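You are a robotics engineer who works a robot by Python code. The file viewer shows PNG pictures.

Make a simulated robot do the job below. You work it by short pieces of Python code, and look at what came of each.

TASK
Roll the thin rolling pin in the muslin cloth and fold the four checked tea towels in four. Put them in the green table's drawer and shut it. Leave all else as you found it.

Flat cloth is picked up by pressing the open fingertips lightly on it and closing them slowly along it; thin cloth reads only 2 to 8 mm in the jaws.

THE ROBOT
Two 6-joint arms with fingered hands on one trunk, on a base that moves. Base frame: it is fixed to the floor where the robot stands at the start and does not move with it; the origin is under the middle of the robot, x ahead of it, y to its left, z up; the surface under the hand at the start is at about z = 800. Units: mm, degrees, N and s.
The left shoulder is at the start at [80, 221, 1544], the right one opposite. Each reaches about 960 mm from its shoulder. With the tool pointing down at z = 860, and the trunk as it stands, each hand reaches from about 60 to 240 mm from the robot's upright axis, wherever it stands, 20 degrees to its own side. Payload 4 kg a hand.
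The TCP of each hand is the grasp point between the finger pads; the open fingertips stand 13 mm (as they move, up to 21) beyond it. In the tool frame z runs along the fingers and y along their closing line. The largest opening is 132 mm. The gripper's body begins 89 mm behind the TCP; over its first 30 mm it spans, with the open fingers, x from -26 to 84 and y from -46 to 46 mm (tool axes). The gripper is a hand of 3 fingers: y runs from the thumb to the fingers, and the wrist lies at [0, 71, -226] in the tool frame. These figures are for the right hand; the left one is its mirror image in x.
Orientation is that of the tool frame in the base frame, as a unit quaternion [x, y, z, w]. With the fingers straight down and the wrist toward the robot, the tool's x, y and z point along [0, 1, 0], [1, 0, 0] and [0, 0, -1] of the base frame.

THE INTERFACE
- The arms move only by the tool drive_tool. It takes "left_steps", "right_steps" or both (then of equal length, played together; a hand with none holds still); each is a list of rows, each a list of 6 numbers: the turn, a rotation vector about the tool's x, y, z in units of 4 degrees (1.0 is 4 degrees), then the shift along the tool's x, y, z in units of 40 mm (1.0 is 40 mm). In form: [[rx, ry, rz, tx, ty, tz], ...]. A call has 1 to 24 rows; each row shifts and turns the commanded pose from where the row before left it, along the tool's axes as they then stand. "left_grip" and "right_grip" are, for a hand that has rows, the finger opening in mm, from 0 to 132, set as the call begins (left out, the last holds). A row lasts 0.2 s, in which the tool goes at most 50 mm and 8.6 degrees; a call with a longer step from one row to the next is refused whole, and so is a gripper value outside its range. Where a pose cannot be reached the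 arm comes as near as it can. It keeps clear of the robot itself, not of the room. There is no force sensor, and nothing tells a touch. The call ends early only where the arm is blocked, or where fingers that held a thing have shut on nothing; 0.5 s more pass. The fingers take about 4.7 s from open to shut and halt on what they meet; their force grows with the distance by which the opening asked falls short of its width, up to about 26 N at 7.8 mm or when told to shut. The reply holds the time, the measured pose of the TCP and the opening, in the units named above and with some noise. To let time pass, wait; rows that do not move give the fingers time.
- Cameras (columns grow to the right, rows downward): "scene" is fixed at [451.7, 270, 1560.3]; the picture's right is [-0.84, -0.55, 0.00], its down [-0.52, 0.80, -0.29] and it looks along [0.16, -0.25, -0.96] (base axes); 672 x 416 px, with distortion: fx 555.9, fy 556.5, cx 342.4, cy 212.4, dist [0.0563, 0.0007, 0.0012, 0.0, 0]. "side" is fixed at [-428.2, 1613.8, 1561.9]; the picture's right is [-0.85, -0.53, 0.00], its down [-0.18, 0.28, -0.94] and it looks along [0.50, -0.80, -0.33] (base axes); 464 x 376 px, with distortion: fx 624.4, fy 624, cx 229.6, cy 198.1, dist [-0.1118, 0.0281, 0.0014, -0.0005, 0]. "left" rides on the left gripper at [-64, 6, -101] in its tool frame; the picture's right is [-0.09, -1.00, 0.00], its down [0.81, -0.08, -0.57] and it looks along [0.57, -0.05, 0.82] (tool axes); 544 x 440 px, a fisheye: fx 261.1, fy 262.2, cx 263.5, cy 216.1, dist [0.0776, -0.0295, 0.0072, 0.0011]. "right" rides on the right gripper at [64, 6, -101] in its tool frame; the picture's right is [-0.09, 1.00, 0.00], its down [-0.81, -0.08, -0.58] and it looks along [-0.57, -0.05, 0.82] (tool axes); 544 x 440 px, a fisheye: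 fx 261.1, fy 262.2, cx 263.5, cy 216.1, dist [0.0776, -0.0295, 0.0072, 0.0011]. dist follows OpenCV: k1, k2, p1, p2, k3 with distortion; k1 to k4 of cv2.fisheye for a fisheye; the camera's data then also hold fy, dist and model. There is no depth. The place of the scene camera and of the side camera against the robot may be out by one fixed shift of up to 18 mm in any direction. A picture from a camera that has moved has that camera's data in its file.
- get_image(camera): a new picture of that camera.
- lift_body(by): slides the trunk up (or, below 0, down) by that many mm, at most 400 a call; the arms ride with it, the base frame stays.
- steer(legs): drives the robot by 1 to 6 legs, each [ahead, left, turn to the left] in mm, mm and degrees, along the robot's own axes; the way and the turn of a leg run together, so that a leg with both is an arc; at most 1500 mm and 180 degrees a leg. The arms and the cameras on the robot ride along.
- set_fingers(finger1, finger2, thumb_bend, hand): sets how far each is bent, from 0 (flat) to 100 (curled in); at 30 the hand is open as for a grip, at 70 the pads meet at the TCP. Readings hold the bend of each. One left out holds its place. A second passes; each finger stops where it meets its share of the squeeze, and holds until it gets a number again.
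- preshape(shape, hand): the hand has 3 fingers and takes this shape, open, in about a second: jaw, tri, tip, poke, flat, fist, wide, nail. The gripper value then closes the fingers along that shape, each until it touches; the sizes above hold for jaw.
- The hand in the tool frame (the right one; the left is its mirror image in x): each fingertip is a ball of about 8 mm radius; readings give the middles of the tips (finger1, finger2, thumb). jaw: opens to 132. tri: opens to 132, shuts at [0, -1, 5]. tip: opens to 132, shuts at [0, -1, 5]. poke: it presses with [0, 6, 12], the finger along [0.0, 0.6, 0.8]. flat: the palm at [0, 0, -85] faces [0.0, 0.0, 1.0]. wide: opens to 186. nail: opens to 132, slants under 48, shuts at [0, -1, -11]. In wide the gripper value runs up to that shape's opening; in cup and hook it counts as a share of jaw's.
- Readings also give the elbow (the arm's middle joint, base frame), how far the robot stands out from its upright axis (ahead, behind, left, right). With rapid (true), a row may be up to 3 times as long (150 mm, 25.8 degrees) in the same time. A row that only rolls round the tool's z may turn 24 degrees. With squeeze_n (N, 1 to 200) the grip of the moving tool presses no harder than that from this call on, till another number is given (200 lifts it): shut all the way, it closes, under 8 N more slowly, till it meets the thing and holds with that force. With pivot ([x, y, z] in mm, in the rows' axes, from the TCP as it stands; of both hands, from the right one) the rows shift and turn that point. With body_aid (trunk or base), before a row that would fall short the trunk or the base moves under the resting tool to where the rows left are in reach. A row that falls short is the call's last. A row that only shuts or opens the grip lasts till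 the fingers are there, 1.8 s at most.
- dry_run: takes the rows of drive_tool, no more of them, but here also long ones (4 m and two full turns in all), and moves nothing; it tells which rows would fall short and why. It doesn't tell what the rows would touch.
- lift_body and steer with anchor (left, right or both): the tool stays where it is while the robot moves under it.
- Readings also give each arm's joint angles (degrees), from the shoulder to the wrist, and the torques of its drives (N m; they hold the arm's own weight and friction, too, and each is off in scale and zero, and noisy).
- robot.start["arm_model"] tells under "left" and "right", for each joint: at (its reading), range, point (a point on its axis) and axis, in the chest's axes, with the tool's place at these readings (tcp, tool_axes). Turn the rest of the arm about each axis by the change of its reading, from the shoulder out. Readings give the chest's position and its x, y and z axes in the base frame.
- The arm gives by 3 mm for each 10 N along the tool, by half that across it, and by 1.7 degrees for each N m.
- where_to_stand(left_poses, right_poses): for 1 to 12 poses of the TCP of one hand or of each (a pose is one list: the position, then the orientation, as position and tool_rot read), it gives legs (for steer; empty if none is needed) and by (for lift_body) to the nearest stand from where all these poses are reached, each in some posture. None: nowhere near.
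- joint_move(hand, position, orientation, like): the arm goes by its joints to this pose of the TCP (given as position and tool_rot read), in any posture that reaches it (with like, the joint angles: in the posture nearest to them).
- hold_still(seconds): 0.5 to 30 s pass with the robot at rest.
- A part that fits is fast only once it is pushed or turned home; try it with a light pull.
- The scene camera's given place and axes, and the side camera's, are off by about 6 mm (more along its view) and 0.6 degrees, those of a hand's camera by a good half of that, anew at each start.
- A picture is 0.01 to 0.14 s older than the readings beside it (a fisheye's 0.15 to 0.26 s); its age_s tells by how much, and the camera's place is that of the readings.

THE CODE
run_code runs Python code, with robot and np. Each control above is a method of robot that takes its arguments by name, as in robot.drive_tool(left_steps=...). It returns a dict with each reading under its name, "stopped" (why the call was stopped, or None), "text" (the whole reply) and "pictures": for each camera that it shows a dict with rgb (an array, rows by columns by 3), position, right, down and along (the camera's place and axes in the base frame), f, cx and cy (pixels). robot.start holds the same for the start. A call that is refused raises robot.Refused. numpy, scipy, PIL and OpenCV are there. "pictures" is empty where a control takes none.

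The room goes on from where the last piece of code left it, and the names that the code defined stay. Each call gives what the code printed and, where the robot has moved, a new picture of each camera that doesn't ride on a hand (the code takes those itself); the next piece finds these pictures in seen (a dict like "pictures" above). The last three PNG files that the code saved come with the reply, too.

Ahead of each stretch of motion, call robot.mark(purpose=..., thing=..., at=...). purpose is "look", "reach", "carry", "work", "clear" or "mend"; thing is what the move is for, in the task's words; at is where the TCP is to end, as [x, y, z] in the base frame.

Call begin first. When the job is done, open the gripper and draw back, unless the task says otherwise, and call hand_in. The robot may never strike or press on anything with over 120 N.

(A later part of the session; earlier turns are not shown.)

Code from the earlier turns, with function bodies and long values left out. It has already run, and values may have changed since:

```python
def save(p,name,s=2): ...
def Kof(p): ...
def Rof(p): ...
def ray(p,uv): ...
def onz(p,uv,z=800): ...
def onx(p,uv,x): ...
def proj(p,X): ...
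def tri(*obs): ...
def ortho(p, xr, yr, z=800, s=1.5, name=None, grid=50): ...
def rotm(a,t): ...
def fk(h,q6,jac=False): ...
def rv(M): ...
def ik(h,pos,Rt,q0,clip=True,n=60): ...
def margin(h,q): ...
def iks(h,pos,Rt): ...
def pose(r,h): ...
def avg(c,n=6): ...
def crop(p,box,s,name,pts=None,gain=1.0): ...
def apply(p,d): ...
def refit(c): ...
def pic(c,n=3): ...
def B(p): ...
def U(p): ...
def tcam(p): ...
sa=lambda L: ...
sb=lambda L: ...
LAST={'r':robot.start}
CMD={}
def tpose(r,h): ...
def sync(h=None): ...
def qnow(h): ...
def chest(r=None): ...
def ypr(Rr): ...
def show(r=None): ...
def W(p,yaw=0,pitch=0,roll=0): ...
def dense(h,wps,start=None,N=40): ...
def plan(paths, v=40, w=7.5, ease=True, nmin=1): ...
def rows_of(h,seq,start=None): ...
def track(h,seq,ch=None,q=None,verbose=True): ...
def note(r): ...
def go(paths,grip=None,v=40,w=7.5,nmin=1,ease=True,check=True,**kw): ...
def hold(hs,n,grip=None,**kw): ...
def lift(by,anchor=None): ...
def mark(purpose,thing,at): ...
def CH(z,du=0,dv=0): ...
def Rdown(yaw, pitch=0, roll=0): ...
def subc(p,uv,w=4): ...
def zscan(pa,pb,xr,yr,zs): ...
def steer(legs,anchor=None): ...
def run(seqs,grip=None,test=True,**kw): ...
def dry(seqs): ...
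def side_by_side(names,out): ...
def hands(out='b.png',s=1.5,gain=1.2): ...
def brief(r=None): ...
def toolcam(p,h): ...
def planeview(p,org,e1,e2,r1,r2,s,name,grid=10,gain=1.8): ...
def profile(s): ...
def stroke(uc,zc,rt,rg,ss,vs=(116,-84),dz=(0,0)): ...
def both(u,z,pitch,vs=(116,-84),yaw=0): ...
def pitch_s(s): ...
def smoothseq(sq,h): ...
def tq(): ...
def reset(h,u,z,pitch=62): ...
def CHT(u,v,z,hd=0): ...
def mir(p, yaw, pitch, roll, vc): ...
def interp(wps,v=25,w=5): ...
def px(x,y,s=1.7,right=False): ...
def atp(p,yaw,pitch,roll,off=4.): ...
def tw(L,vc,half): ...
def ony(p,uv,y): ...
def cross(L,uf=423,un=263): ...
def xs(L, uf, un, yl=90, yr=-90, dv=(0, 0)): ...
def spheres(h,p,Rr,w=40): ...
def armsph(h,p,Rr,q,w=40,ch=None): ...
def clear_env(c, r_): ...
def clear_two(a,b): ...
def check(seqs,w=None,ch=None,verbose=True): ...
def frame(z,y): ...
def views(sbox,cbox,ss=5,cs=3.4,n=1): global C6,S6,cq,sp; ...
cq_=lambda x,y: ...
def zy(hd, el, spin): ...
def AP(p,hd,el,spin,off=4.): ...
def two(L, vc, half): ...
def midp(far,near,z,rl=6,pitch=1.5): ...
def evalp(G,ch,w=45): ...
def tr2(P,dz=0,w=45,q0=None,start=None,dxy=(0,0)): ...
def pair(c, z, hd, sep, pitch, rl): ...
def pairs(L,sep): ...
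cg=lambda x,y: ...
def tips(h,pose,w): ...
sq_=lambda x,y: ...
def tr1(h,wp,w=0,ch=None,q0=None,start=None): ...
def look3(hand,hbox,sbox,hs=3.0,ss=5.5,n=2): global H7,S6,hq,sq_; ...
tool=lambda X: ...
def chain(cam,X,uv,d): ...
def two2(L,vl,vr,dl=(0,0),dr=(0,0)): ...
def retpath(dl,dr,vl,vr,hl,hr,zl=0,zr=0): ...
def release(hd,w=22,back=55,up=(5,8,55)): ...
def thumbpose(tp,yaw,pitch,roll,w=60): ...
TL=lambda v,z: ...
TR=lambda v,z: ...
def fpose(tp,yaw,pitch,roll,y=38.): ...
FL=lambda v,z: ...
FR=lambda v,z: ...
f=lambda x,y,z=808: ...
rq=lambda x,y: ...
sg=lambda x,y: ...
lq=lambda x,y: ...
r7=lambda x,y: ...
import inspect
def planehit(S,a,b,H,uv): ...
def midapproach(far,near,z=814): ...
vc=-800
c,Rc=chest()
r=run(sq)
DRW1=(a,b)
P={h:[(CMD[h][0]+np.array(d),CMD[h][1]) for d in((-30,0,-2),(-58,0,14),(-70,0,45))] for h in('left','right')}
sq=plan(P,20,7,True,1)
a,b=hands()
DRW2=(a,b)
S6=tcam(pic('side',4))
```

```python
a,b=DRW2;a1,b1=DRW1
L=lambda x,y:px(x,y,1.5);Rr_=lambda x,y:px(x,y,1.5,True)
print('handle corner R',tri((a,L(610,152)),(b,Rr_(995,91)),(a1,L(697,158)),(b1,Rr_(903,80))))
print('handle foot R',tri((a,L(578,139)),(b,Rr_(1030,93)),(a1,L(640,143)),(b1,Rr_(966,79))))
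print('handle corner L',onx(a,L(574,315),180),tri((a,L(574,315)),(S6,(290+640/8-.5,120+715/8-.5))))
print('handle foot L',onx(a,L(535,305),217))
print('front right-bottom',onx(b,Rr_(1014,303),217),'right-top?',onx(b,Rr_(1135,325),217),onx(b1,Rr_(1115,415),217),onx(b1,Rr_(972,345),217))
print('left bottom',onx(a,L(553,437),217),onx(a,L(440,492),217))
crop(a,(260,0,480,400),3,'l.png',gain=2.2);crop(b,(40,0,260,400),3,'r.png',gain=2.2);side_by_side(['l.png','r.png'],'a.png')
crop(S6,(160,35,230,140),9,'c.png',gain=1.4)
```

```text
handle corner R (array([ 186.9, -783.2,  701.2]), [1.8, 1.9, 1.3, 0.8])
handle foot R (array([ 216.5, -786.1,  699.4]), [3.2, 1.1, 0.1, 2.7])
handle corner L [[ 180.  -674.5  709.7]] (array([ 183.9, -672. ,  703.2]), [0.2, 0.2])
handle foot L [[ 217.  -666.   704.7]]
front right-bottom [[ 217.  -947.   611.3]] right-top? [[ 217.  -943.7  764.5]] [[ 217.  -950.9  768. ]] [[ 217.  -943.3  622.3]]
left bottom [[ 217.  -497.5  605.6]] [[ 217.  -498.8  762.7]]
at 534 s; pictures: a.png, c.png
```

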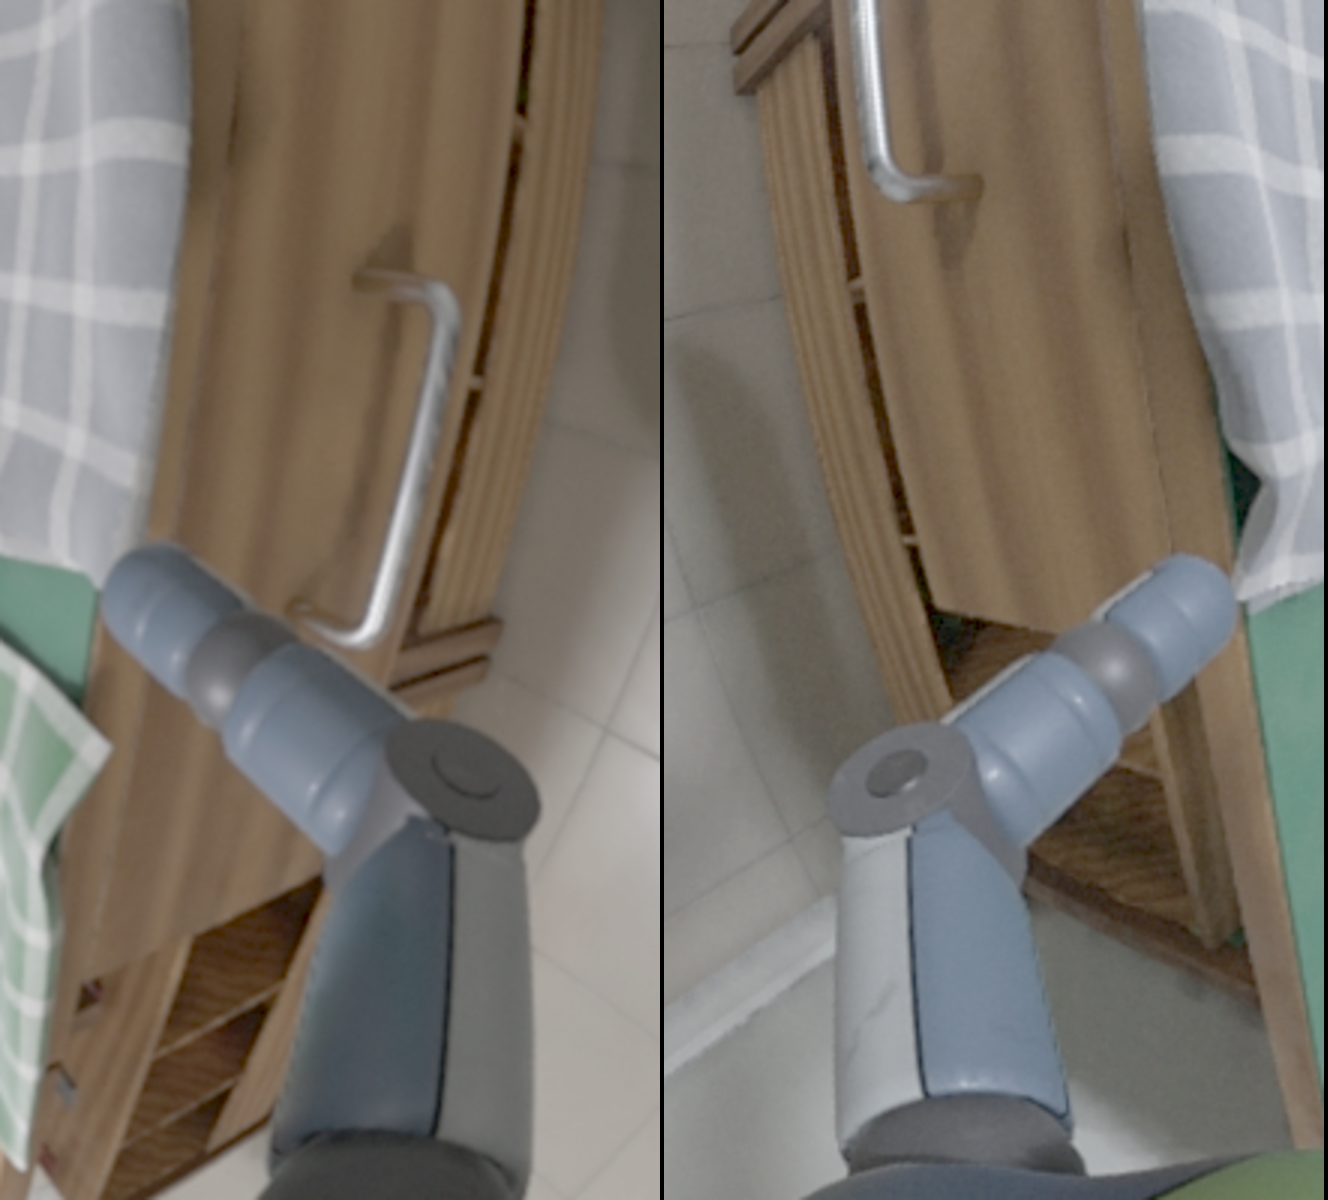

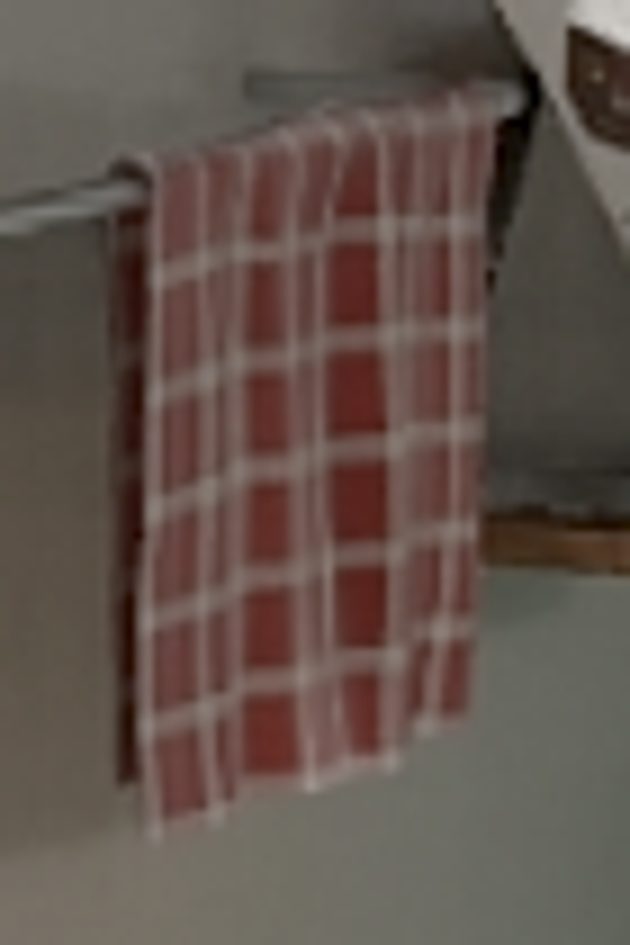

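```python
c,_=chest();print(c)
print(onx(S6,(177.2-.5,127.8-.5),731),onx(S6,(212-.5,115.2-.5),731))
cf=np.array([-8,-240,1449.]);dd=c-cf
pre={'left':atp(np.array([590,-240+130,1020])+dd,-10,118,-18),'right':atp(np.array([590,-240-130,1020])+dd,10,118,18)}
mid={'left':atp((290,c[1]+105,1010),-4,85,-14),'right':atp((290,c[1]-105,1010),4,85,14)}
sq=plan({h:[mid[h],pre[h]] for h in pre},42,8,True,1);check(sq,{'left':50,'right':50});print(dry(sq),len(sq['left']),pre['left'][0])
```

```text
[-105.3 -798.6 1584.9]
[[ 731.   -92.3 1102.8]] [[ 731.  -372.  1089.5]]
{'left': {'err': 0.3, 'marg': 28, 'step': 25, 'env': 83, 'qend': [4, -9, 89, 80, -27, -94]}, 'right': {'err': 0.3, 'marg': 28, 'step': 24, 'env': 83, 'qend': [3, -8, 89, 80, -27, -94]}, 'two': 44}
[] 12 [ 489.6 -666.8 1154.1]
at 534 s; pictures: scene, side
```

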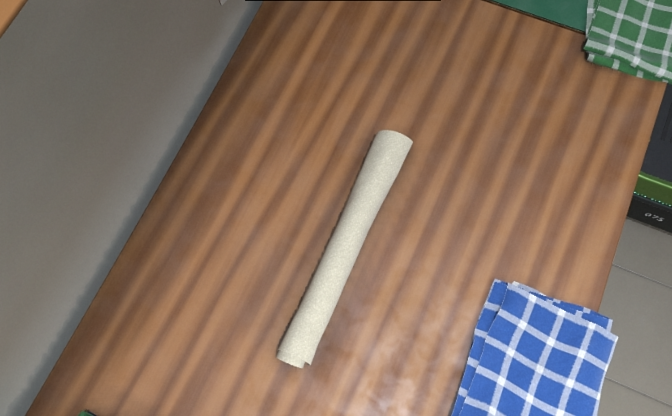

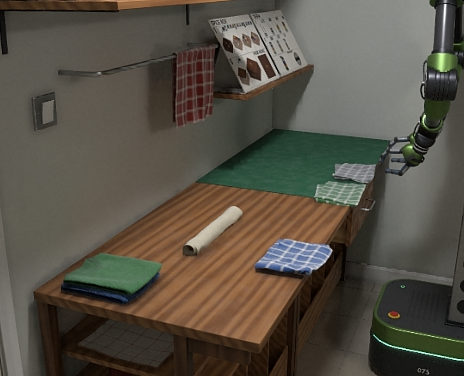

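```python
Qs,E,_=track('left',sq['left'],None,verbose=False);print(np.round(Qs).astype(int))
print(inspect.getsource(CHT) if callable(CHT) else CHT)
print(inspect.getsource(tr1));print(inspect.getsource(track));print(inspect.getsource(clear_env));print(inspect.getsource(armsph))
```

```text
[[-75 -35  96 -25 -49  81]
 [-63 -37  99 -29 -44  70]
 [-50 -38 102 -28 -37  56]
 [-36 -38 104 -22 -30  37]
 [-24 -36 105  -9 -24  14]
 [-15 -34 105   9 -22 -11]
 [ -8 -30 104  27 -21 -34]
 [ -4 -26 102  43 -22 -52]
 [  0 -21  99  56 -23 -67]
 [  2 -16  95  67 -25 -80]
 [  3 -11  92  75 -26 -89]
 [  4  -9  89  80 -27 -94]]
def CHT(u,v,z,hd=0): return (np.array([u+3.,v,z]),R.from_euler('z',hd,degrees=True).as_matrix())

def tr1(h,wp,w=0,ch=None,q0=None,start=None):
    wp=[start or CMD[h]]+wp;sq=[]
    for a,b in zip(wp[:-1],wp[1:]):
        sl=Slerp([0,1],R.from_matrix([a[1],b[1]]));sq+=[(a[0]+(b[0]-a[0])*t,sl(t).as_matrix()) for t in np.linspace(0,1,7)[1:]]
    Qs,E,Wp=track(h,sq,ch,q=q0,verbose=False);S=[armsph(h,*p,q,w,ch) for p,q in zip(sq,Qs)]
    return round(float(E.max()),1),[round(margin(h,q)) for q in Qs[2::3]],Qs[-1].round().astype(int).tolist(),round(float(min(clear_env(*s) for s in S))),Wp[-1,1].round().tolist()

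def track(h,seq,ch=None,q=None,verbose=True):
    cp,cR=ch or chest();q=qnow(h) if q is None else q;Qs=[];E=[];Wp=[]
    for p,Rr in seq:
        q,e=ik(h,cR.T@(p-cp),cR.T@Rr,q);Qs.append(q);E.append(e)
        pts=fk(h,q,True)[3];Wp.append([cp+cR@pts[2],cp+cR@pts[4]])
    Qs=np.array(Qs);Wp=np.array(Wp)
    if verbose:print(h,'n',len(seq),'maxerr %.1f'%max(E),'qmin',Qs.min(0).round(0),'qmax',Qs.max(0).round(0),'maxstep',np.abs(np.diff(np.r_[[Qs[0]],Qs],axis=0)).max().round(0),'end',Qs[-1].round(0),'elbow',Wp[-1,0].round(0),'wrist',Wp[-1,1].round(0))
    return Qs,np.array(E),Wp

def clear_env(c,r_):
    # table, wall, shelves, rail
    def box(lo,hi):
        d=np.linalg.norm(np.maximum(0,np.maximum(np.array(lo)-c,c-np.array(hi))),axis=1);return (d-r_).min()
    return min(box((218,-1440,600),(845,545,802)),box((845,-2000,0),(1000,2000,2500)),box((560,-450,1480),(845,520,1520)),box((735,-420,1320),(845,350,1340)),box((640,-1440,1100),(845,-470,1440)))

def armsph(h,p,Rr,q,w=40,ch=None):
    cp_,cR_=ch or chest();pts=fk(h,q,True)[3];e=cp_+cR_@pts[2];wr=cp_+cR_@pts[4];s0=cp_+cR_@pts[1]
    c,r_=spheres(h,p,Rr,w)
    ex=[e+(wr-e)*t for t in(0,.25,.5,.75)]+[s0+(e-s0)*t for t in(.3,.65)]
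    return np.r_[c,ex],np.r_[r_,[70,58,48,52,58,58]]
at 534 s; pictures: none, as the robot has not moved
```

```python
ch=CHT(-8,-236,1449)
st=atp((590,-106,1020),-10,118,-18)
print(tr1('left',[atp((690,-112,1078),-10,133,-22),atp((733,-112,1120),-10,135,-22),atp((610,-107,1155),-10,120,-20),atp((565,-107,1230),-10,111,-18),atp((550,-107,1315),-10,105,-15)],50,ch,Qs[-1],st))
sq=plan({h:[mid[h],pre[h]] for h in pre},36,7,True,1)
mark('reach','red checked tea towel',(590,-106,1020))
run(sq,{'left':50,'right':50})
steer([[94,562,0]]);lift(-136);print(chest()[0],CMD['left'][0],CMD['right'][0])
a,b=hands()
```

```text
(0.1, [62, 44, 46, 47, 57, 38, 26, 16, 8, 2], [2, -2, 145, 22, -82, -19], 81, [331.0, -8.0, 1326.0])
[  -7.3 -236.8 1448.8] [ 585.5 -108.  1018.2] [ 586.1 -371.7 1017.6]
at 544 s; pictures: scene, side, b.png
```

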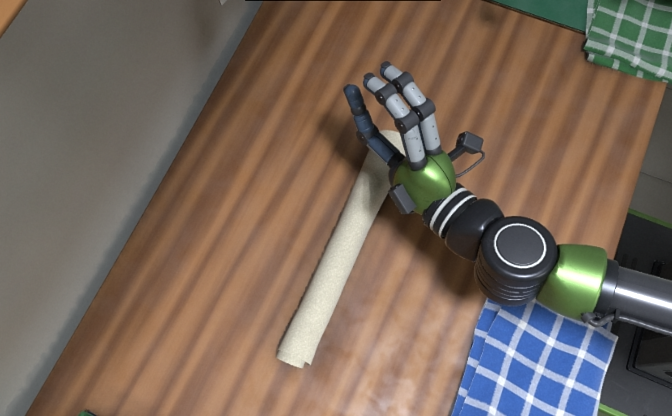

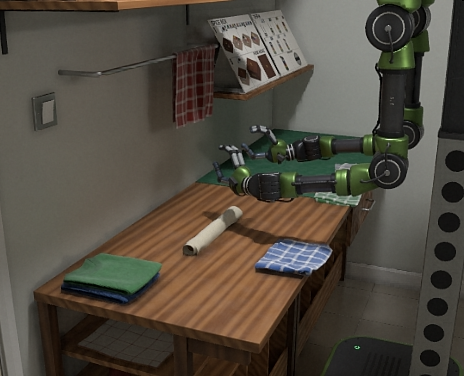

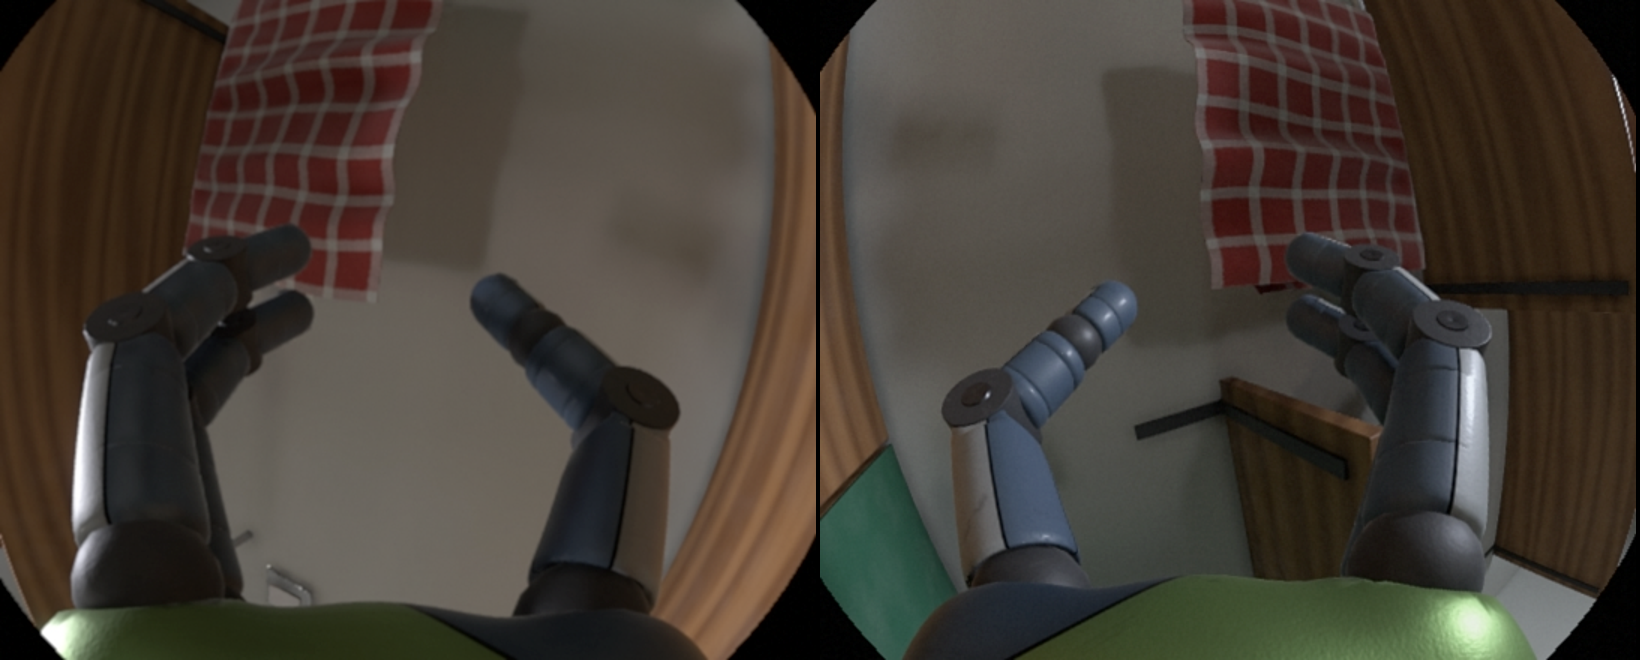

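```python
S6=tcam(pic('side',5))
crop(a,(170,60,290,220),6,'l.png',gain=1.8);crop(b,(240,60,360,220),6,'r.png',gain=1.8);side_by_side(['l.png','r.png'],'a.png')
crop(S6,(165,90,225,135),14,'c.png',gain=1.5)
XL,e=tri((a,L(376,301)),(S6,(177.2-.5,127.8-.5)));print(XL,e)
XR,e=tri((b,Rr_(1213,289)),(S6,(212-.5,115.2-.5)));print(XR,e)
RED0=(a,b)
```

```text
[ 731.6  -92.2 1101.8] [1.1, 1.1]
[ 732.2 -373.  1087.9] [1.5, 1.5]
at 544 s; pictures: a.png, c.png
```

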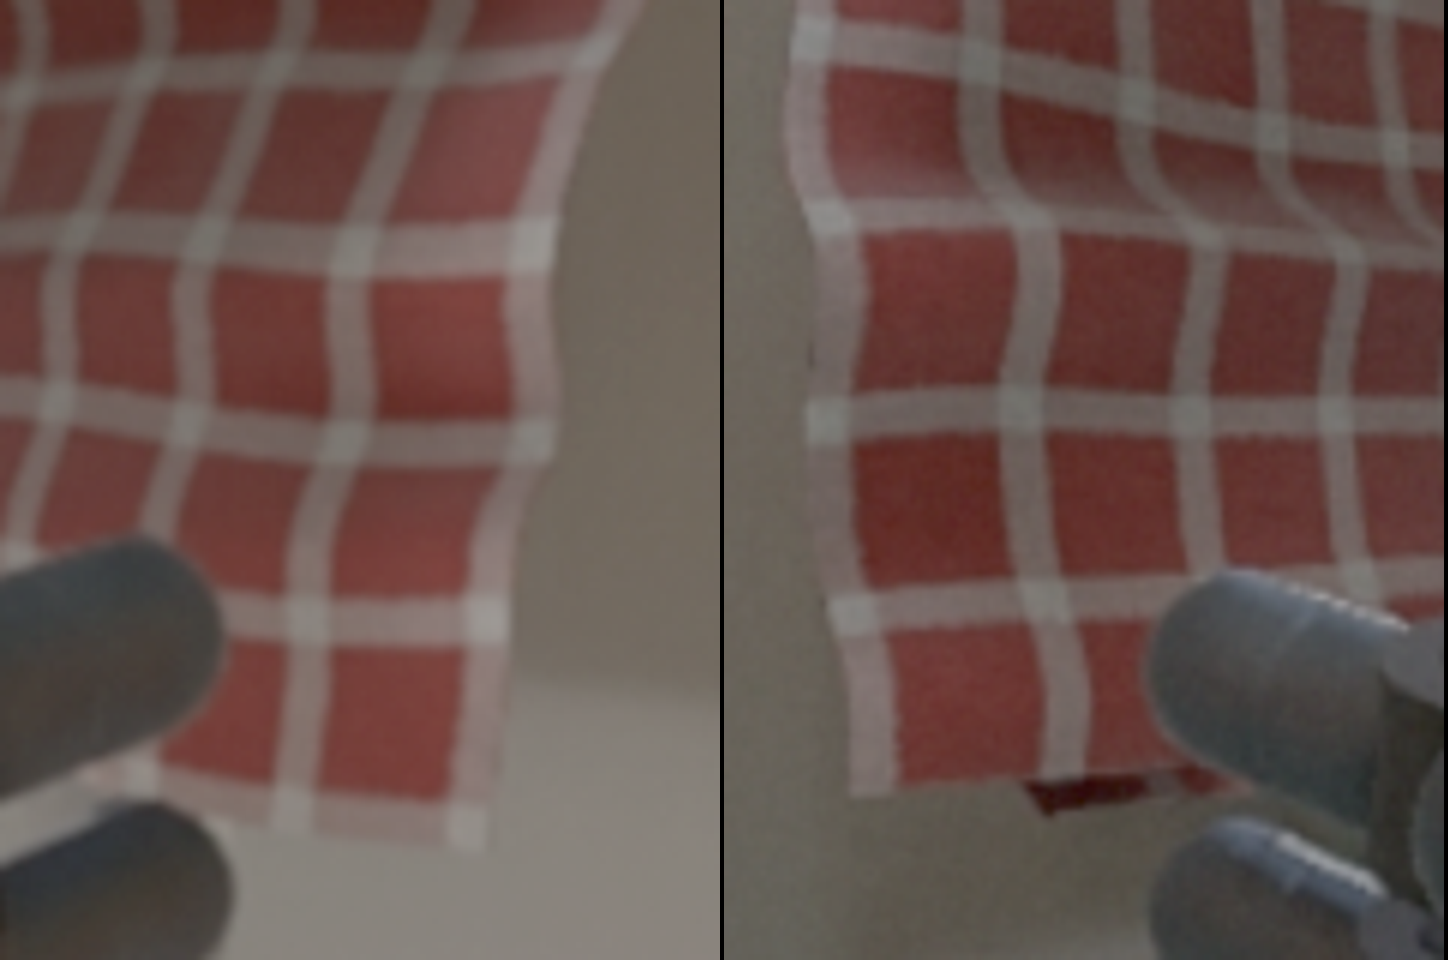

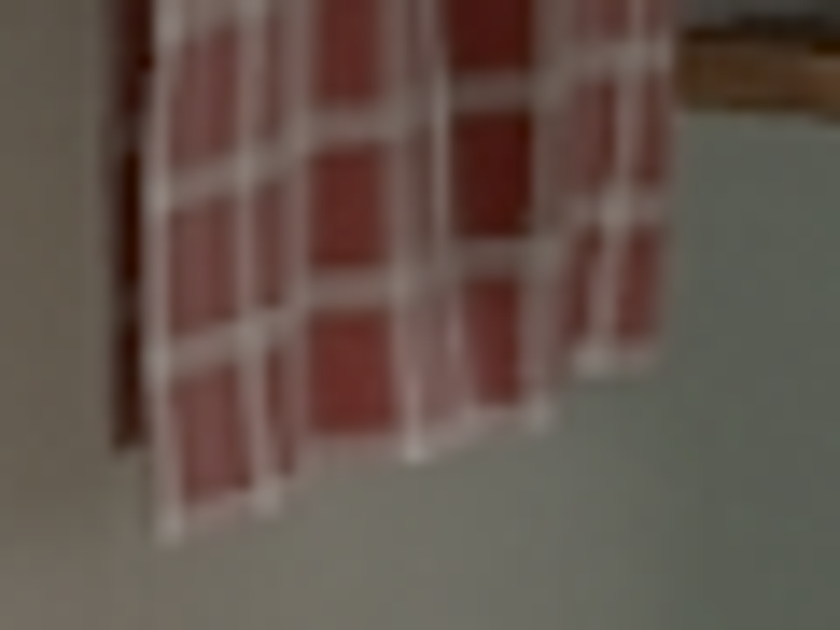

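```python
print(ony(S6,(173.2-.5,122-.5),-92),ony(S6,(173.2-.5,122-.5),-102))
print(onx(b,(240+(1050-724)/6-.5,60+813/6-.5),748),onx(a,(170+465/6-.5,60+625/6-.5),733))
PL=XL+np.array([0,-21,15]);PR=XR+np.array([0,21,18]);print(PL,PR,np.linalg.norm(PL-PR))
G={'left':atp(PL,-10,135,-22),'right':atp(PR,10,135,22)}
def back(g,d,dy=0):return (g[0]-d*g[1][:,2]+dy*g[1][:,1],g[1])
P={h:[back(G[h],62,-4),back(G[h],25,-2),G[h]] for h in G}
sq=plan(P,24,7,True,1);check(sq,{'left':50,'right':50});print(dry(sq))
for h in G:print(tips(h,G[h],50),tips(h,back(G[h],25,-2),50))
```

```text
[[ 744.8  -92.  1120.7]] [[ 749.9 -102.  1118.2]]
[[ 748.  -383.3 1135.3]] [[ 733.  -131.2 1113. ]]
[ 731.6 -113.2 1116.8] [ 732.2 -352.  1105.9] 239.04938820252187
{'left': {'err': 0.1, 'marg': 40, 'step': 7, 'env': 82, 'qend': [3, 17, 64, 109, -31, -126]}, 'right': {'err': 0.1, 'marg': 35, 'step': 8, 'env': 43, 'qend': [1, 18, 61, 114, -31, -131]}, 'two': 190}
[]
[[ 714.  -99. 1144.]
 [ 704. -120. 1138.]
 [ 755. -117. 1093.]
 [ 750. -107. 1069.]
 [ 744.  -97. 1043.]] [[ 701.  -87. 1126.]
 [ 691. -108. 1120.]
 [ 741. -105. 1076.]
 [ 736.  -95. 1051.]
 [ 731.  -85. 1026.]]
[[ 705. -345. 1127.]
 [ 715. -366. 1133.]
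 [ 755. -348. 1083.]
 [ 750. -358. 1058.]
 [ 744. -368. 1032.]] [[ 692. -357. 1109.]
 [ 702. -378. 1115.]
 [ 742. -360. 1065.]
 [ 737. -370. 1040.]
 [ 731. -380. 1015.]]
at 544 s; pictures: scene, side
```

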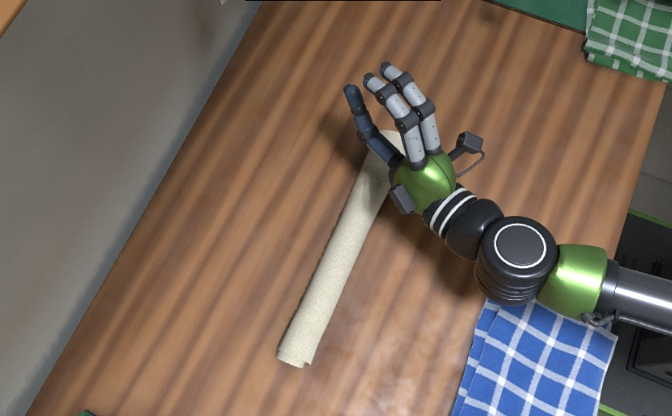

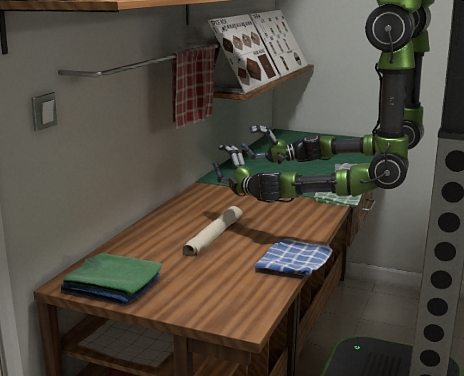

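```python
PL=XL+np.array([-2,-21,16]);G['left']=atp(PL,-10,135,-22)
P={h:[back(G[h],62,-4),back(G[h],25,-2),G[h]] for h in G}
sq=plan(P,24,7,True,1)
mark('reach','red checked tea towel',G['left'][0])
run(sq)
a,b=hands();S6=tcam(pic('side',4));crop(S6,(160,80,250,160),10,'c.png',gain=1.5)
```

```text
at 547 s; pictures: scene, side, b.png, c.png
```

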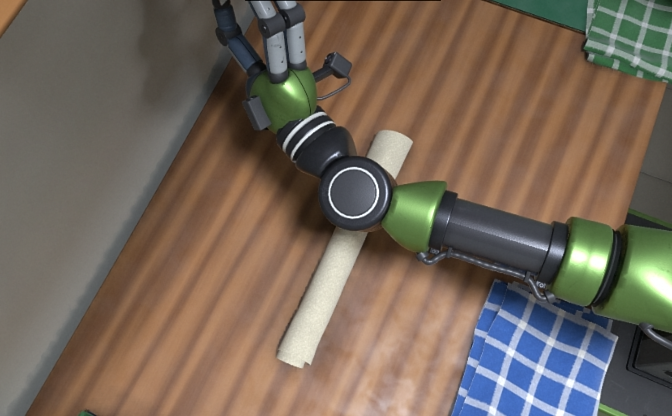

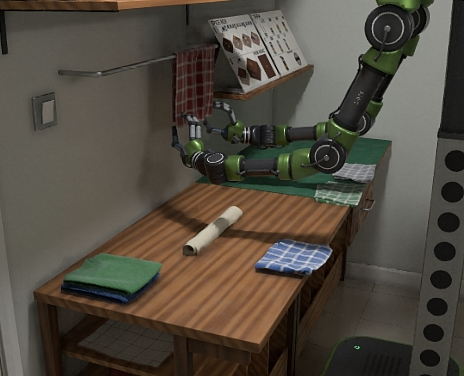

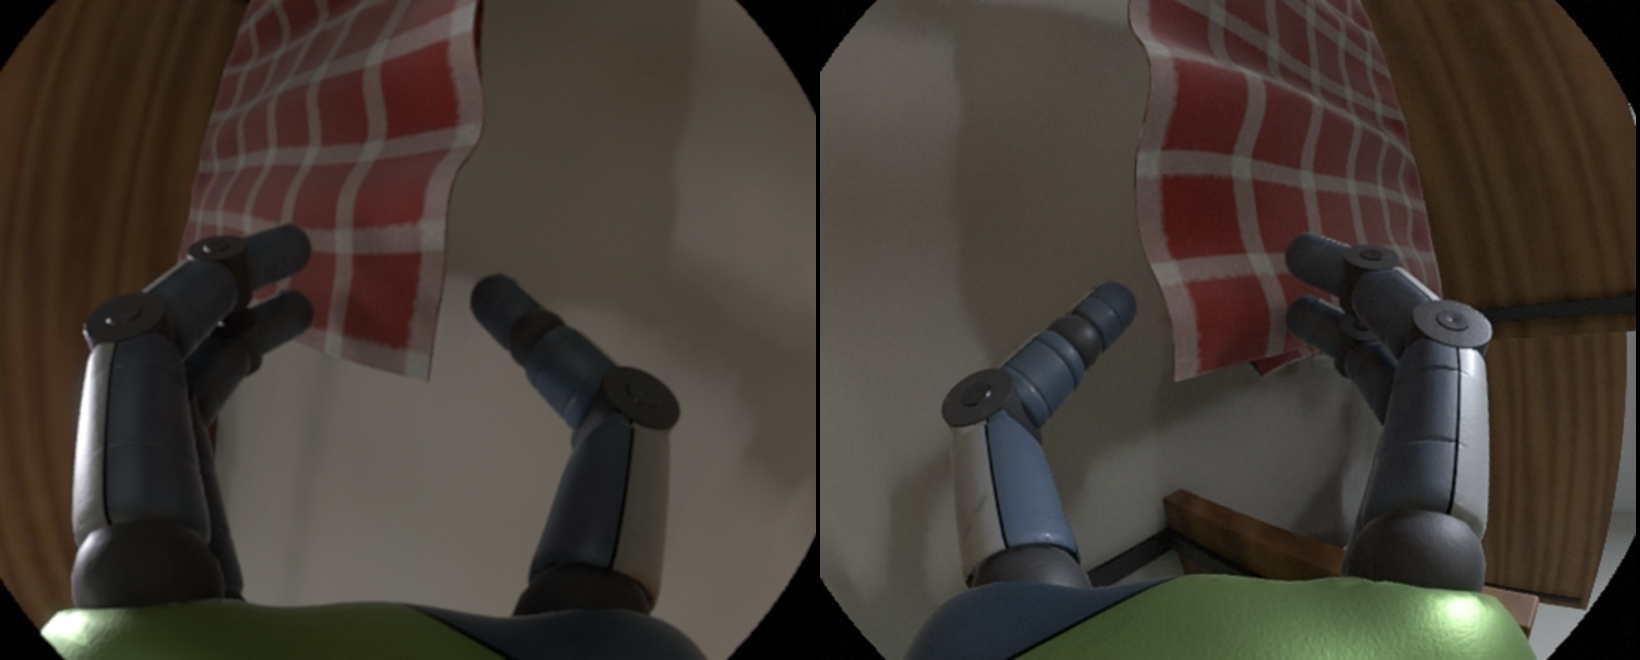

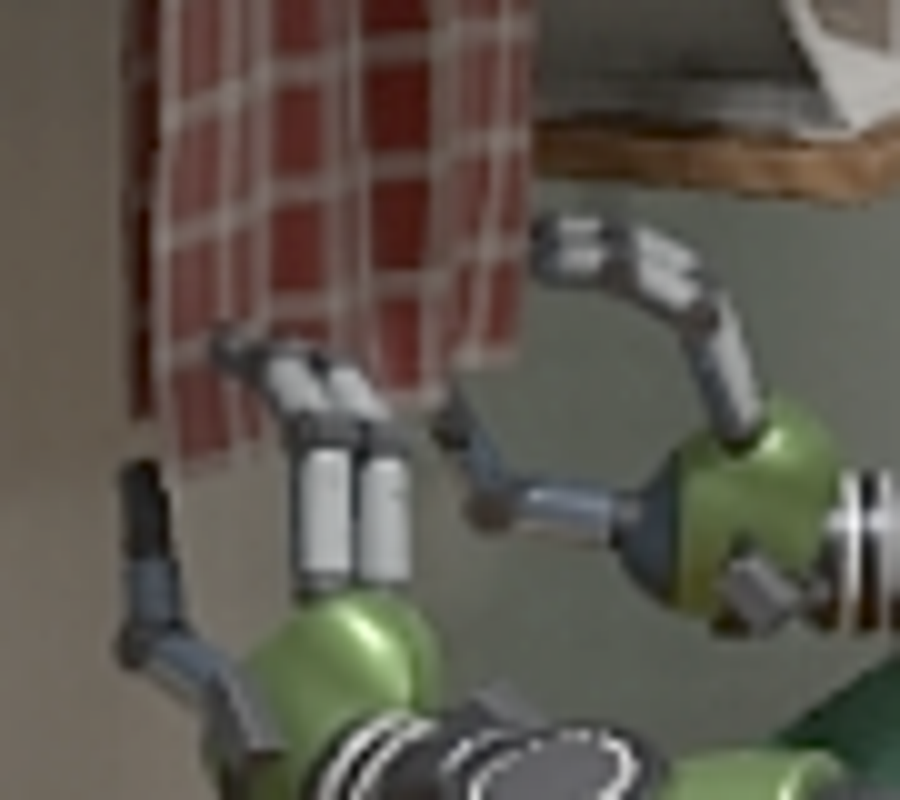

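```python
a0,b0=RED0
for nm,h,o in[('L corner','left',((a,L(430,380)),(a0,L(376,301)),(S6,(176.7,127.3)))),('L edge40','left',((a,L(434,237)),(a0,(170+487/6-.5,60+622/6-.5)))),
              ('R corner','right',((b,Rr_(1176,381)),(b0,Rr_(1213,289)),(S6,(211.5,114.7)))),('R edge40','right',((b,Rr_(1168,274)),(b0,(240+(852-724)/6-.5,60+615/6-.5))))]:
    X,e=tri(*o);p,Rr=tpose(LAST['r'],h);print(nm,X,e,tool(X))
```

```text
L corner [ 731.8  -91.6 1101.3] [1.4, 0.6, 1.8] [ 14.3 -11.3 -15. ]
L edge40 [ 723.3 -131.7 1103.2] [0.0, 0.0] [-23.5  -9.1   0.6]
R corner [ 732.4 -372.3 1087.8] [1.1, 1.2, 1.9] [-14.2 -11.7 -18.4]
R edge40 [ 727.4 -340.7 1088.9] [0.2, 0.2] [ 15.  -11.4  -5.3]
at 547 s; pictures: none, as the robot has not moved
```

```python
mark('work','red checked tea towel',G['left'][0])
r=hold(['left','right'],1,{'left':0,'right':0});print(r['left_width'],r['right_width'])
a,b=hands();S6=tcam(pic('side',4));crop(S6,(160,80,250,160),10,'c.png',gain=1.5)
```

```text
0.0 0.0
at 550 s; pictures: scene, side, b.png, c.png
```

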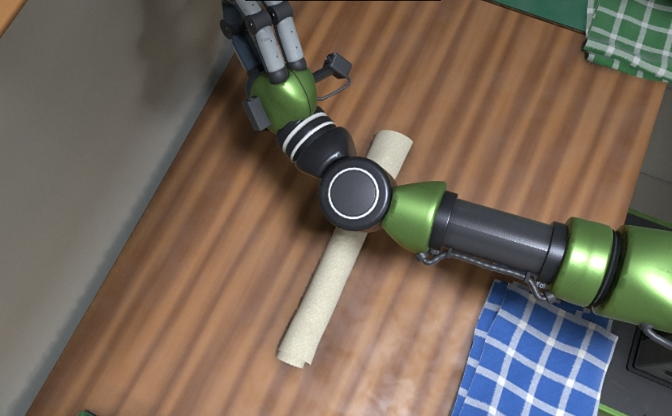

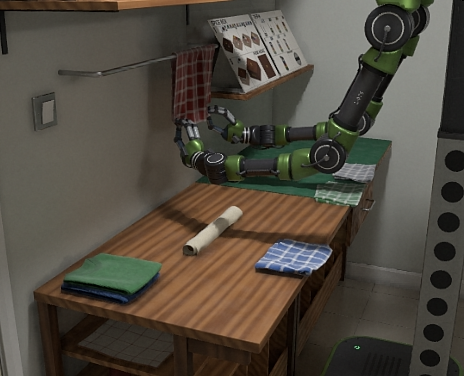

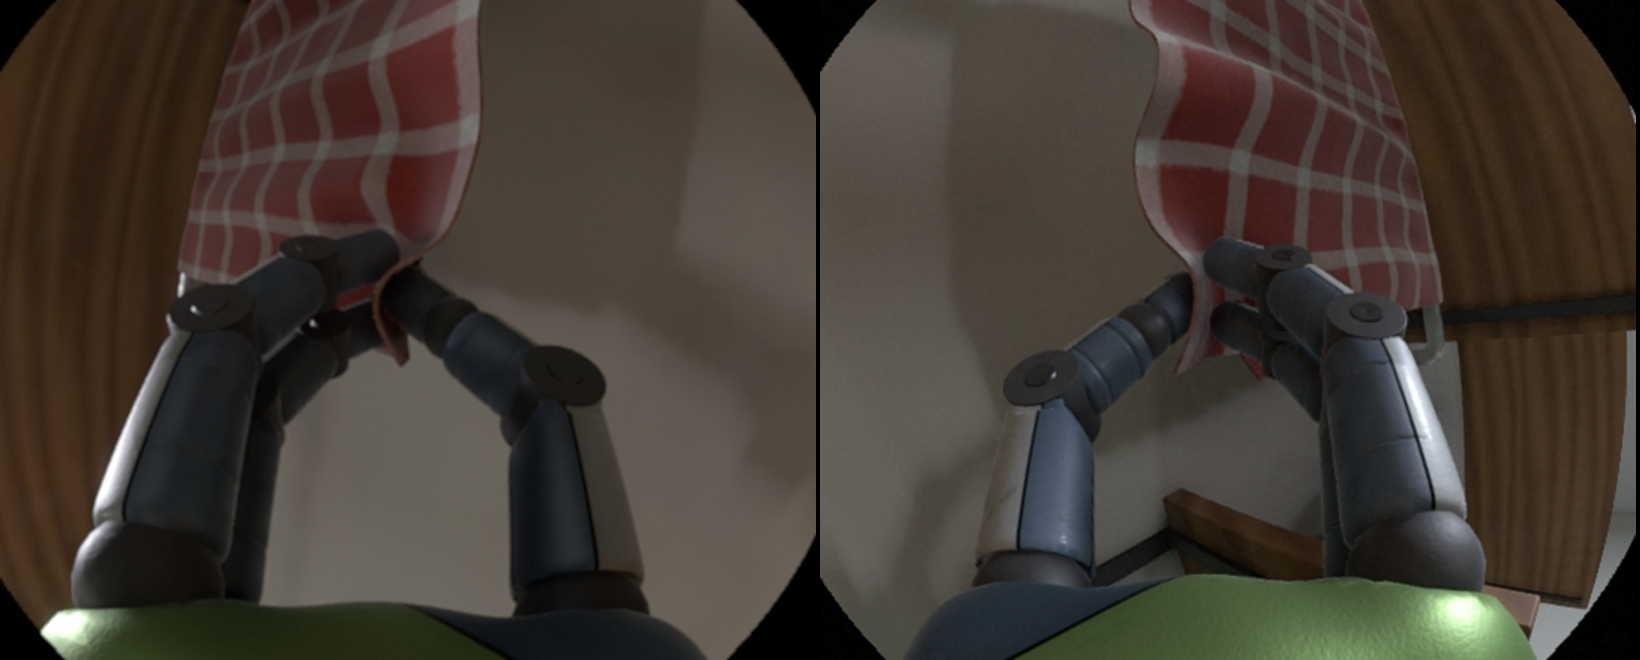

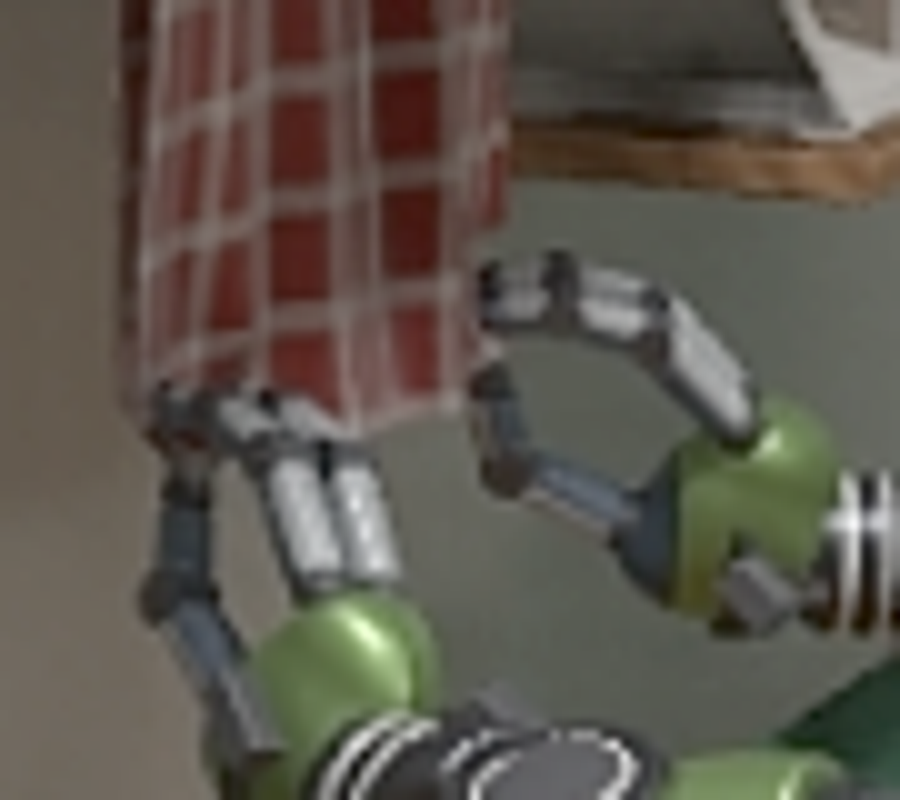

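```python
sq=plan(tw([(615,1152,10,120,20),(570,1230,10,111,18),(560,1312,10,105,15)],-234,130),30,7,True,1);check(sq,{'left':0,'right':0})
mark('carry','red checked tea towel',(235,-94,1312))
run(sq)
a,b=hands('a.png')
steer([[-325,10,0]]);print(chest()[0],CMD['left'][0],CMD['right'][0])
hands();S6=tcam(pic('side',3));crop(S6,(240,20,420,240),4.4,'c.png',gain=1.3)
```

```text
{'left': {'err': 0.1, 'marg': 4, 'step': 14, 'env': 117, 'qend': [3, -1, 143, 23, -81, -19]}, 'right': {'err': 0.2, 'marg': 4, 'step': 16, 'env': 41, 'qend': [1, 0, 143, 22, -81, -19]}, 'two': 190}
[-331.8 -226.9 1448.9] [ 230.7  -88.8 1309.3] [ 231.8 -353.2 1310.4]
at 562 s; pictures: scene, side, a.png, b.png, c.png
```

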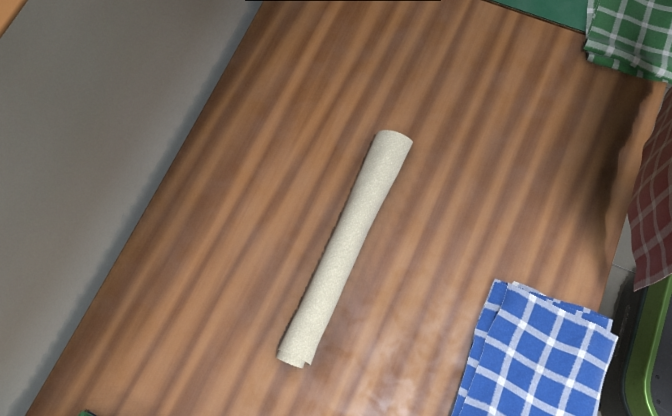

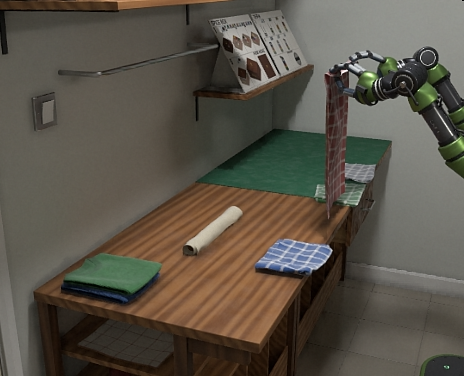

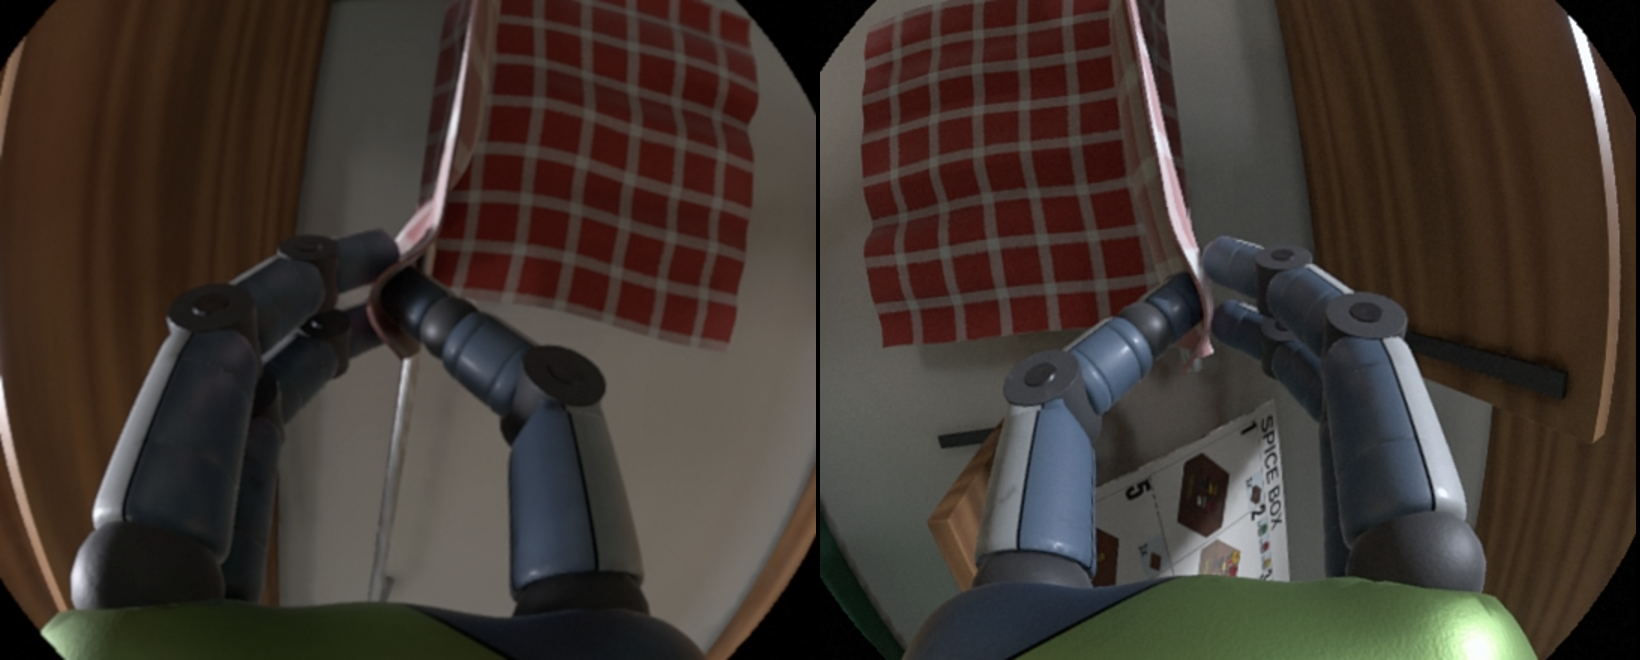

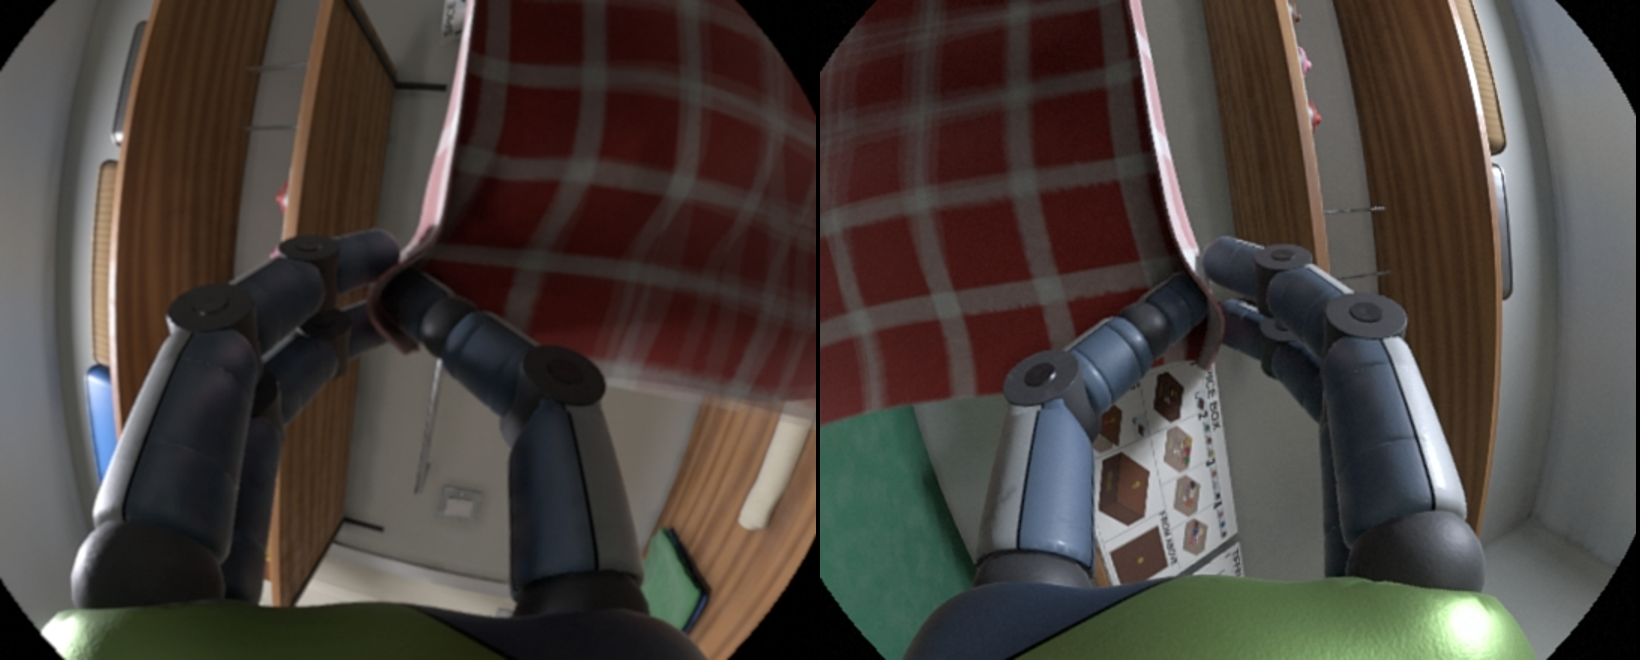

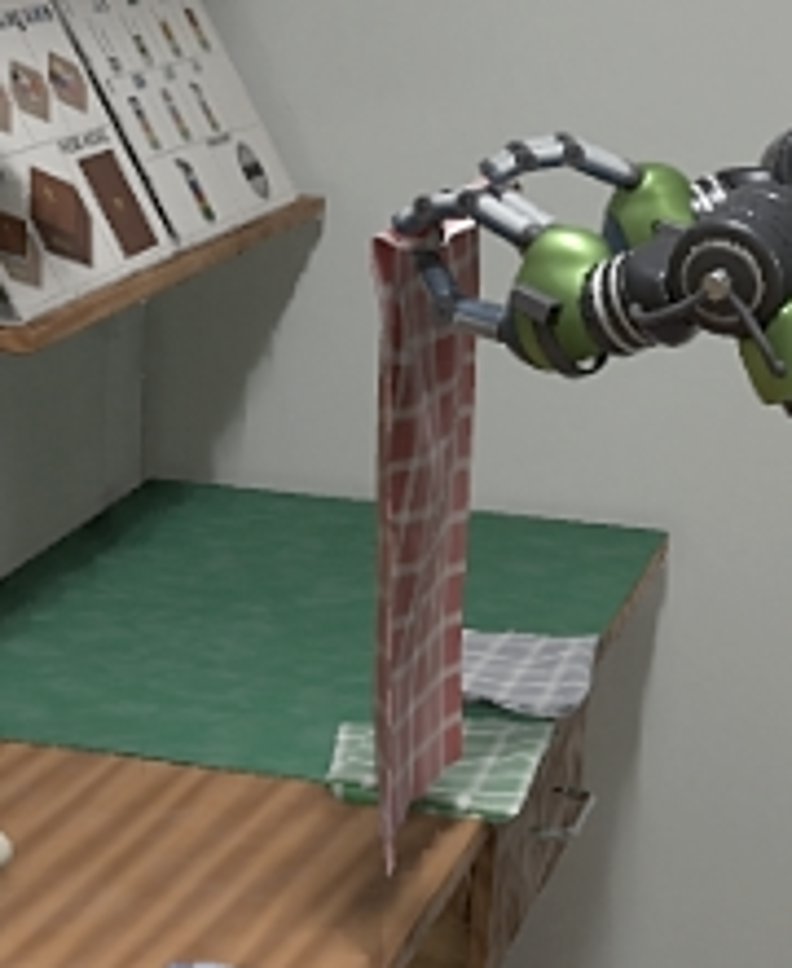

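```python
vl,vr=-89,-353
for ub in(178,188):
    P=two2([(205,1295,-26,26,16),(ub,1262,-28,28,17),(ub,1215,-28,28,14),(215,1196,-26,26,10),(275,1192,-22,22,4),(350,1175,-20,20,-2),(450,1096,-18,18,-8),(546,1000,-15,15,-13)],vl,vr)
    sq=plan(P,26,7,True,1);check(sq,{'left':0,'right':0});print(dry(sq),len(sq['left']))
S6=tcam(pic('side',1));C6=tcam(pic('scene',1));crop(S6,(240,20,420,240),4.4,'c.png',gain=1.3);print(ony(S6,(240+388/4.4,20+875/4.4),-68))
```

```text
{'left': {'err': 0.0, 'marg': 1, 'step': 9, 'env': 153, 'qend': [-3, 39, 48, 10, -50, -16]}, 'right': {'err': 0.0, 'marg': 1, 'step': 9, 'env': 152, 'qend': [-4, 39, 47, 9, -50, -15]}, 'two': 150}
[] 24
{'left': {'err': 0.0, 'marg': 2, 'step': 9, 'env': 153, 'qend': [-3, 39, 48, 10, -50, -16]}, 'right': {'err': 0.0, 'marg': 2, 'step': 9, 'env': 152, 'qend': [-4, 39, 47, 9, -50, -15]}, 'two': 150}
[] 23
[[217.3 -68.  875.2]]
at 562 s; pictures: scene, side, c.png
```

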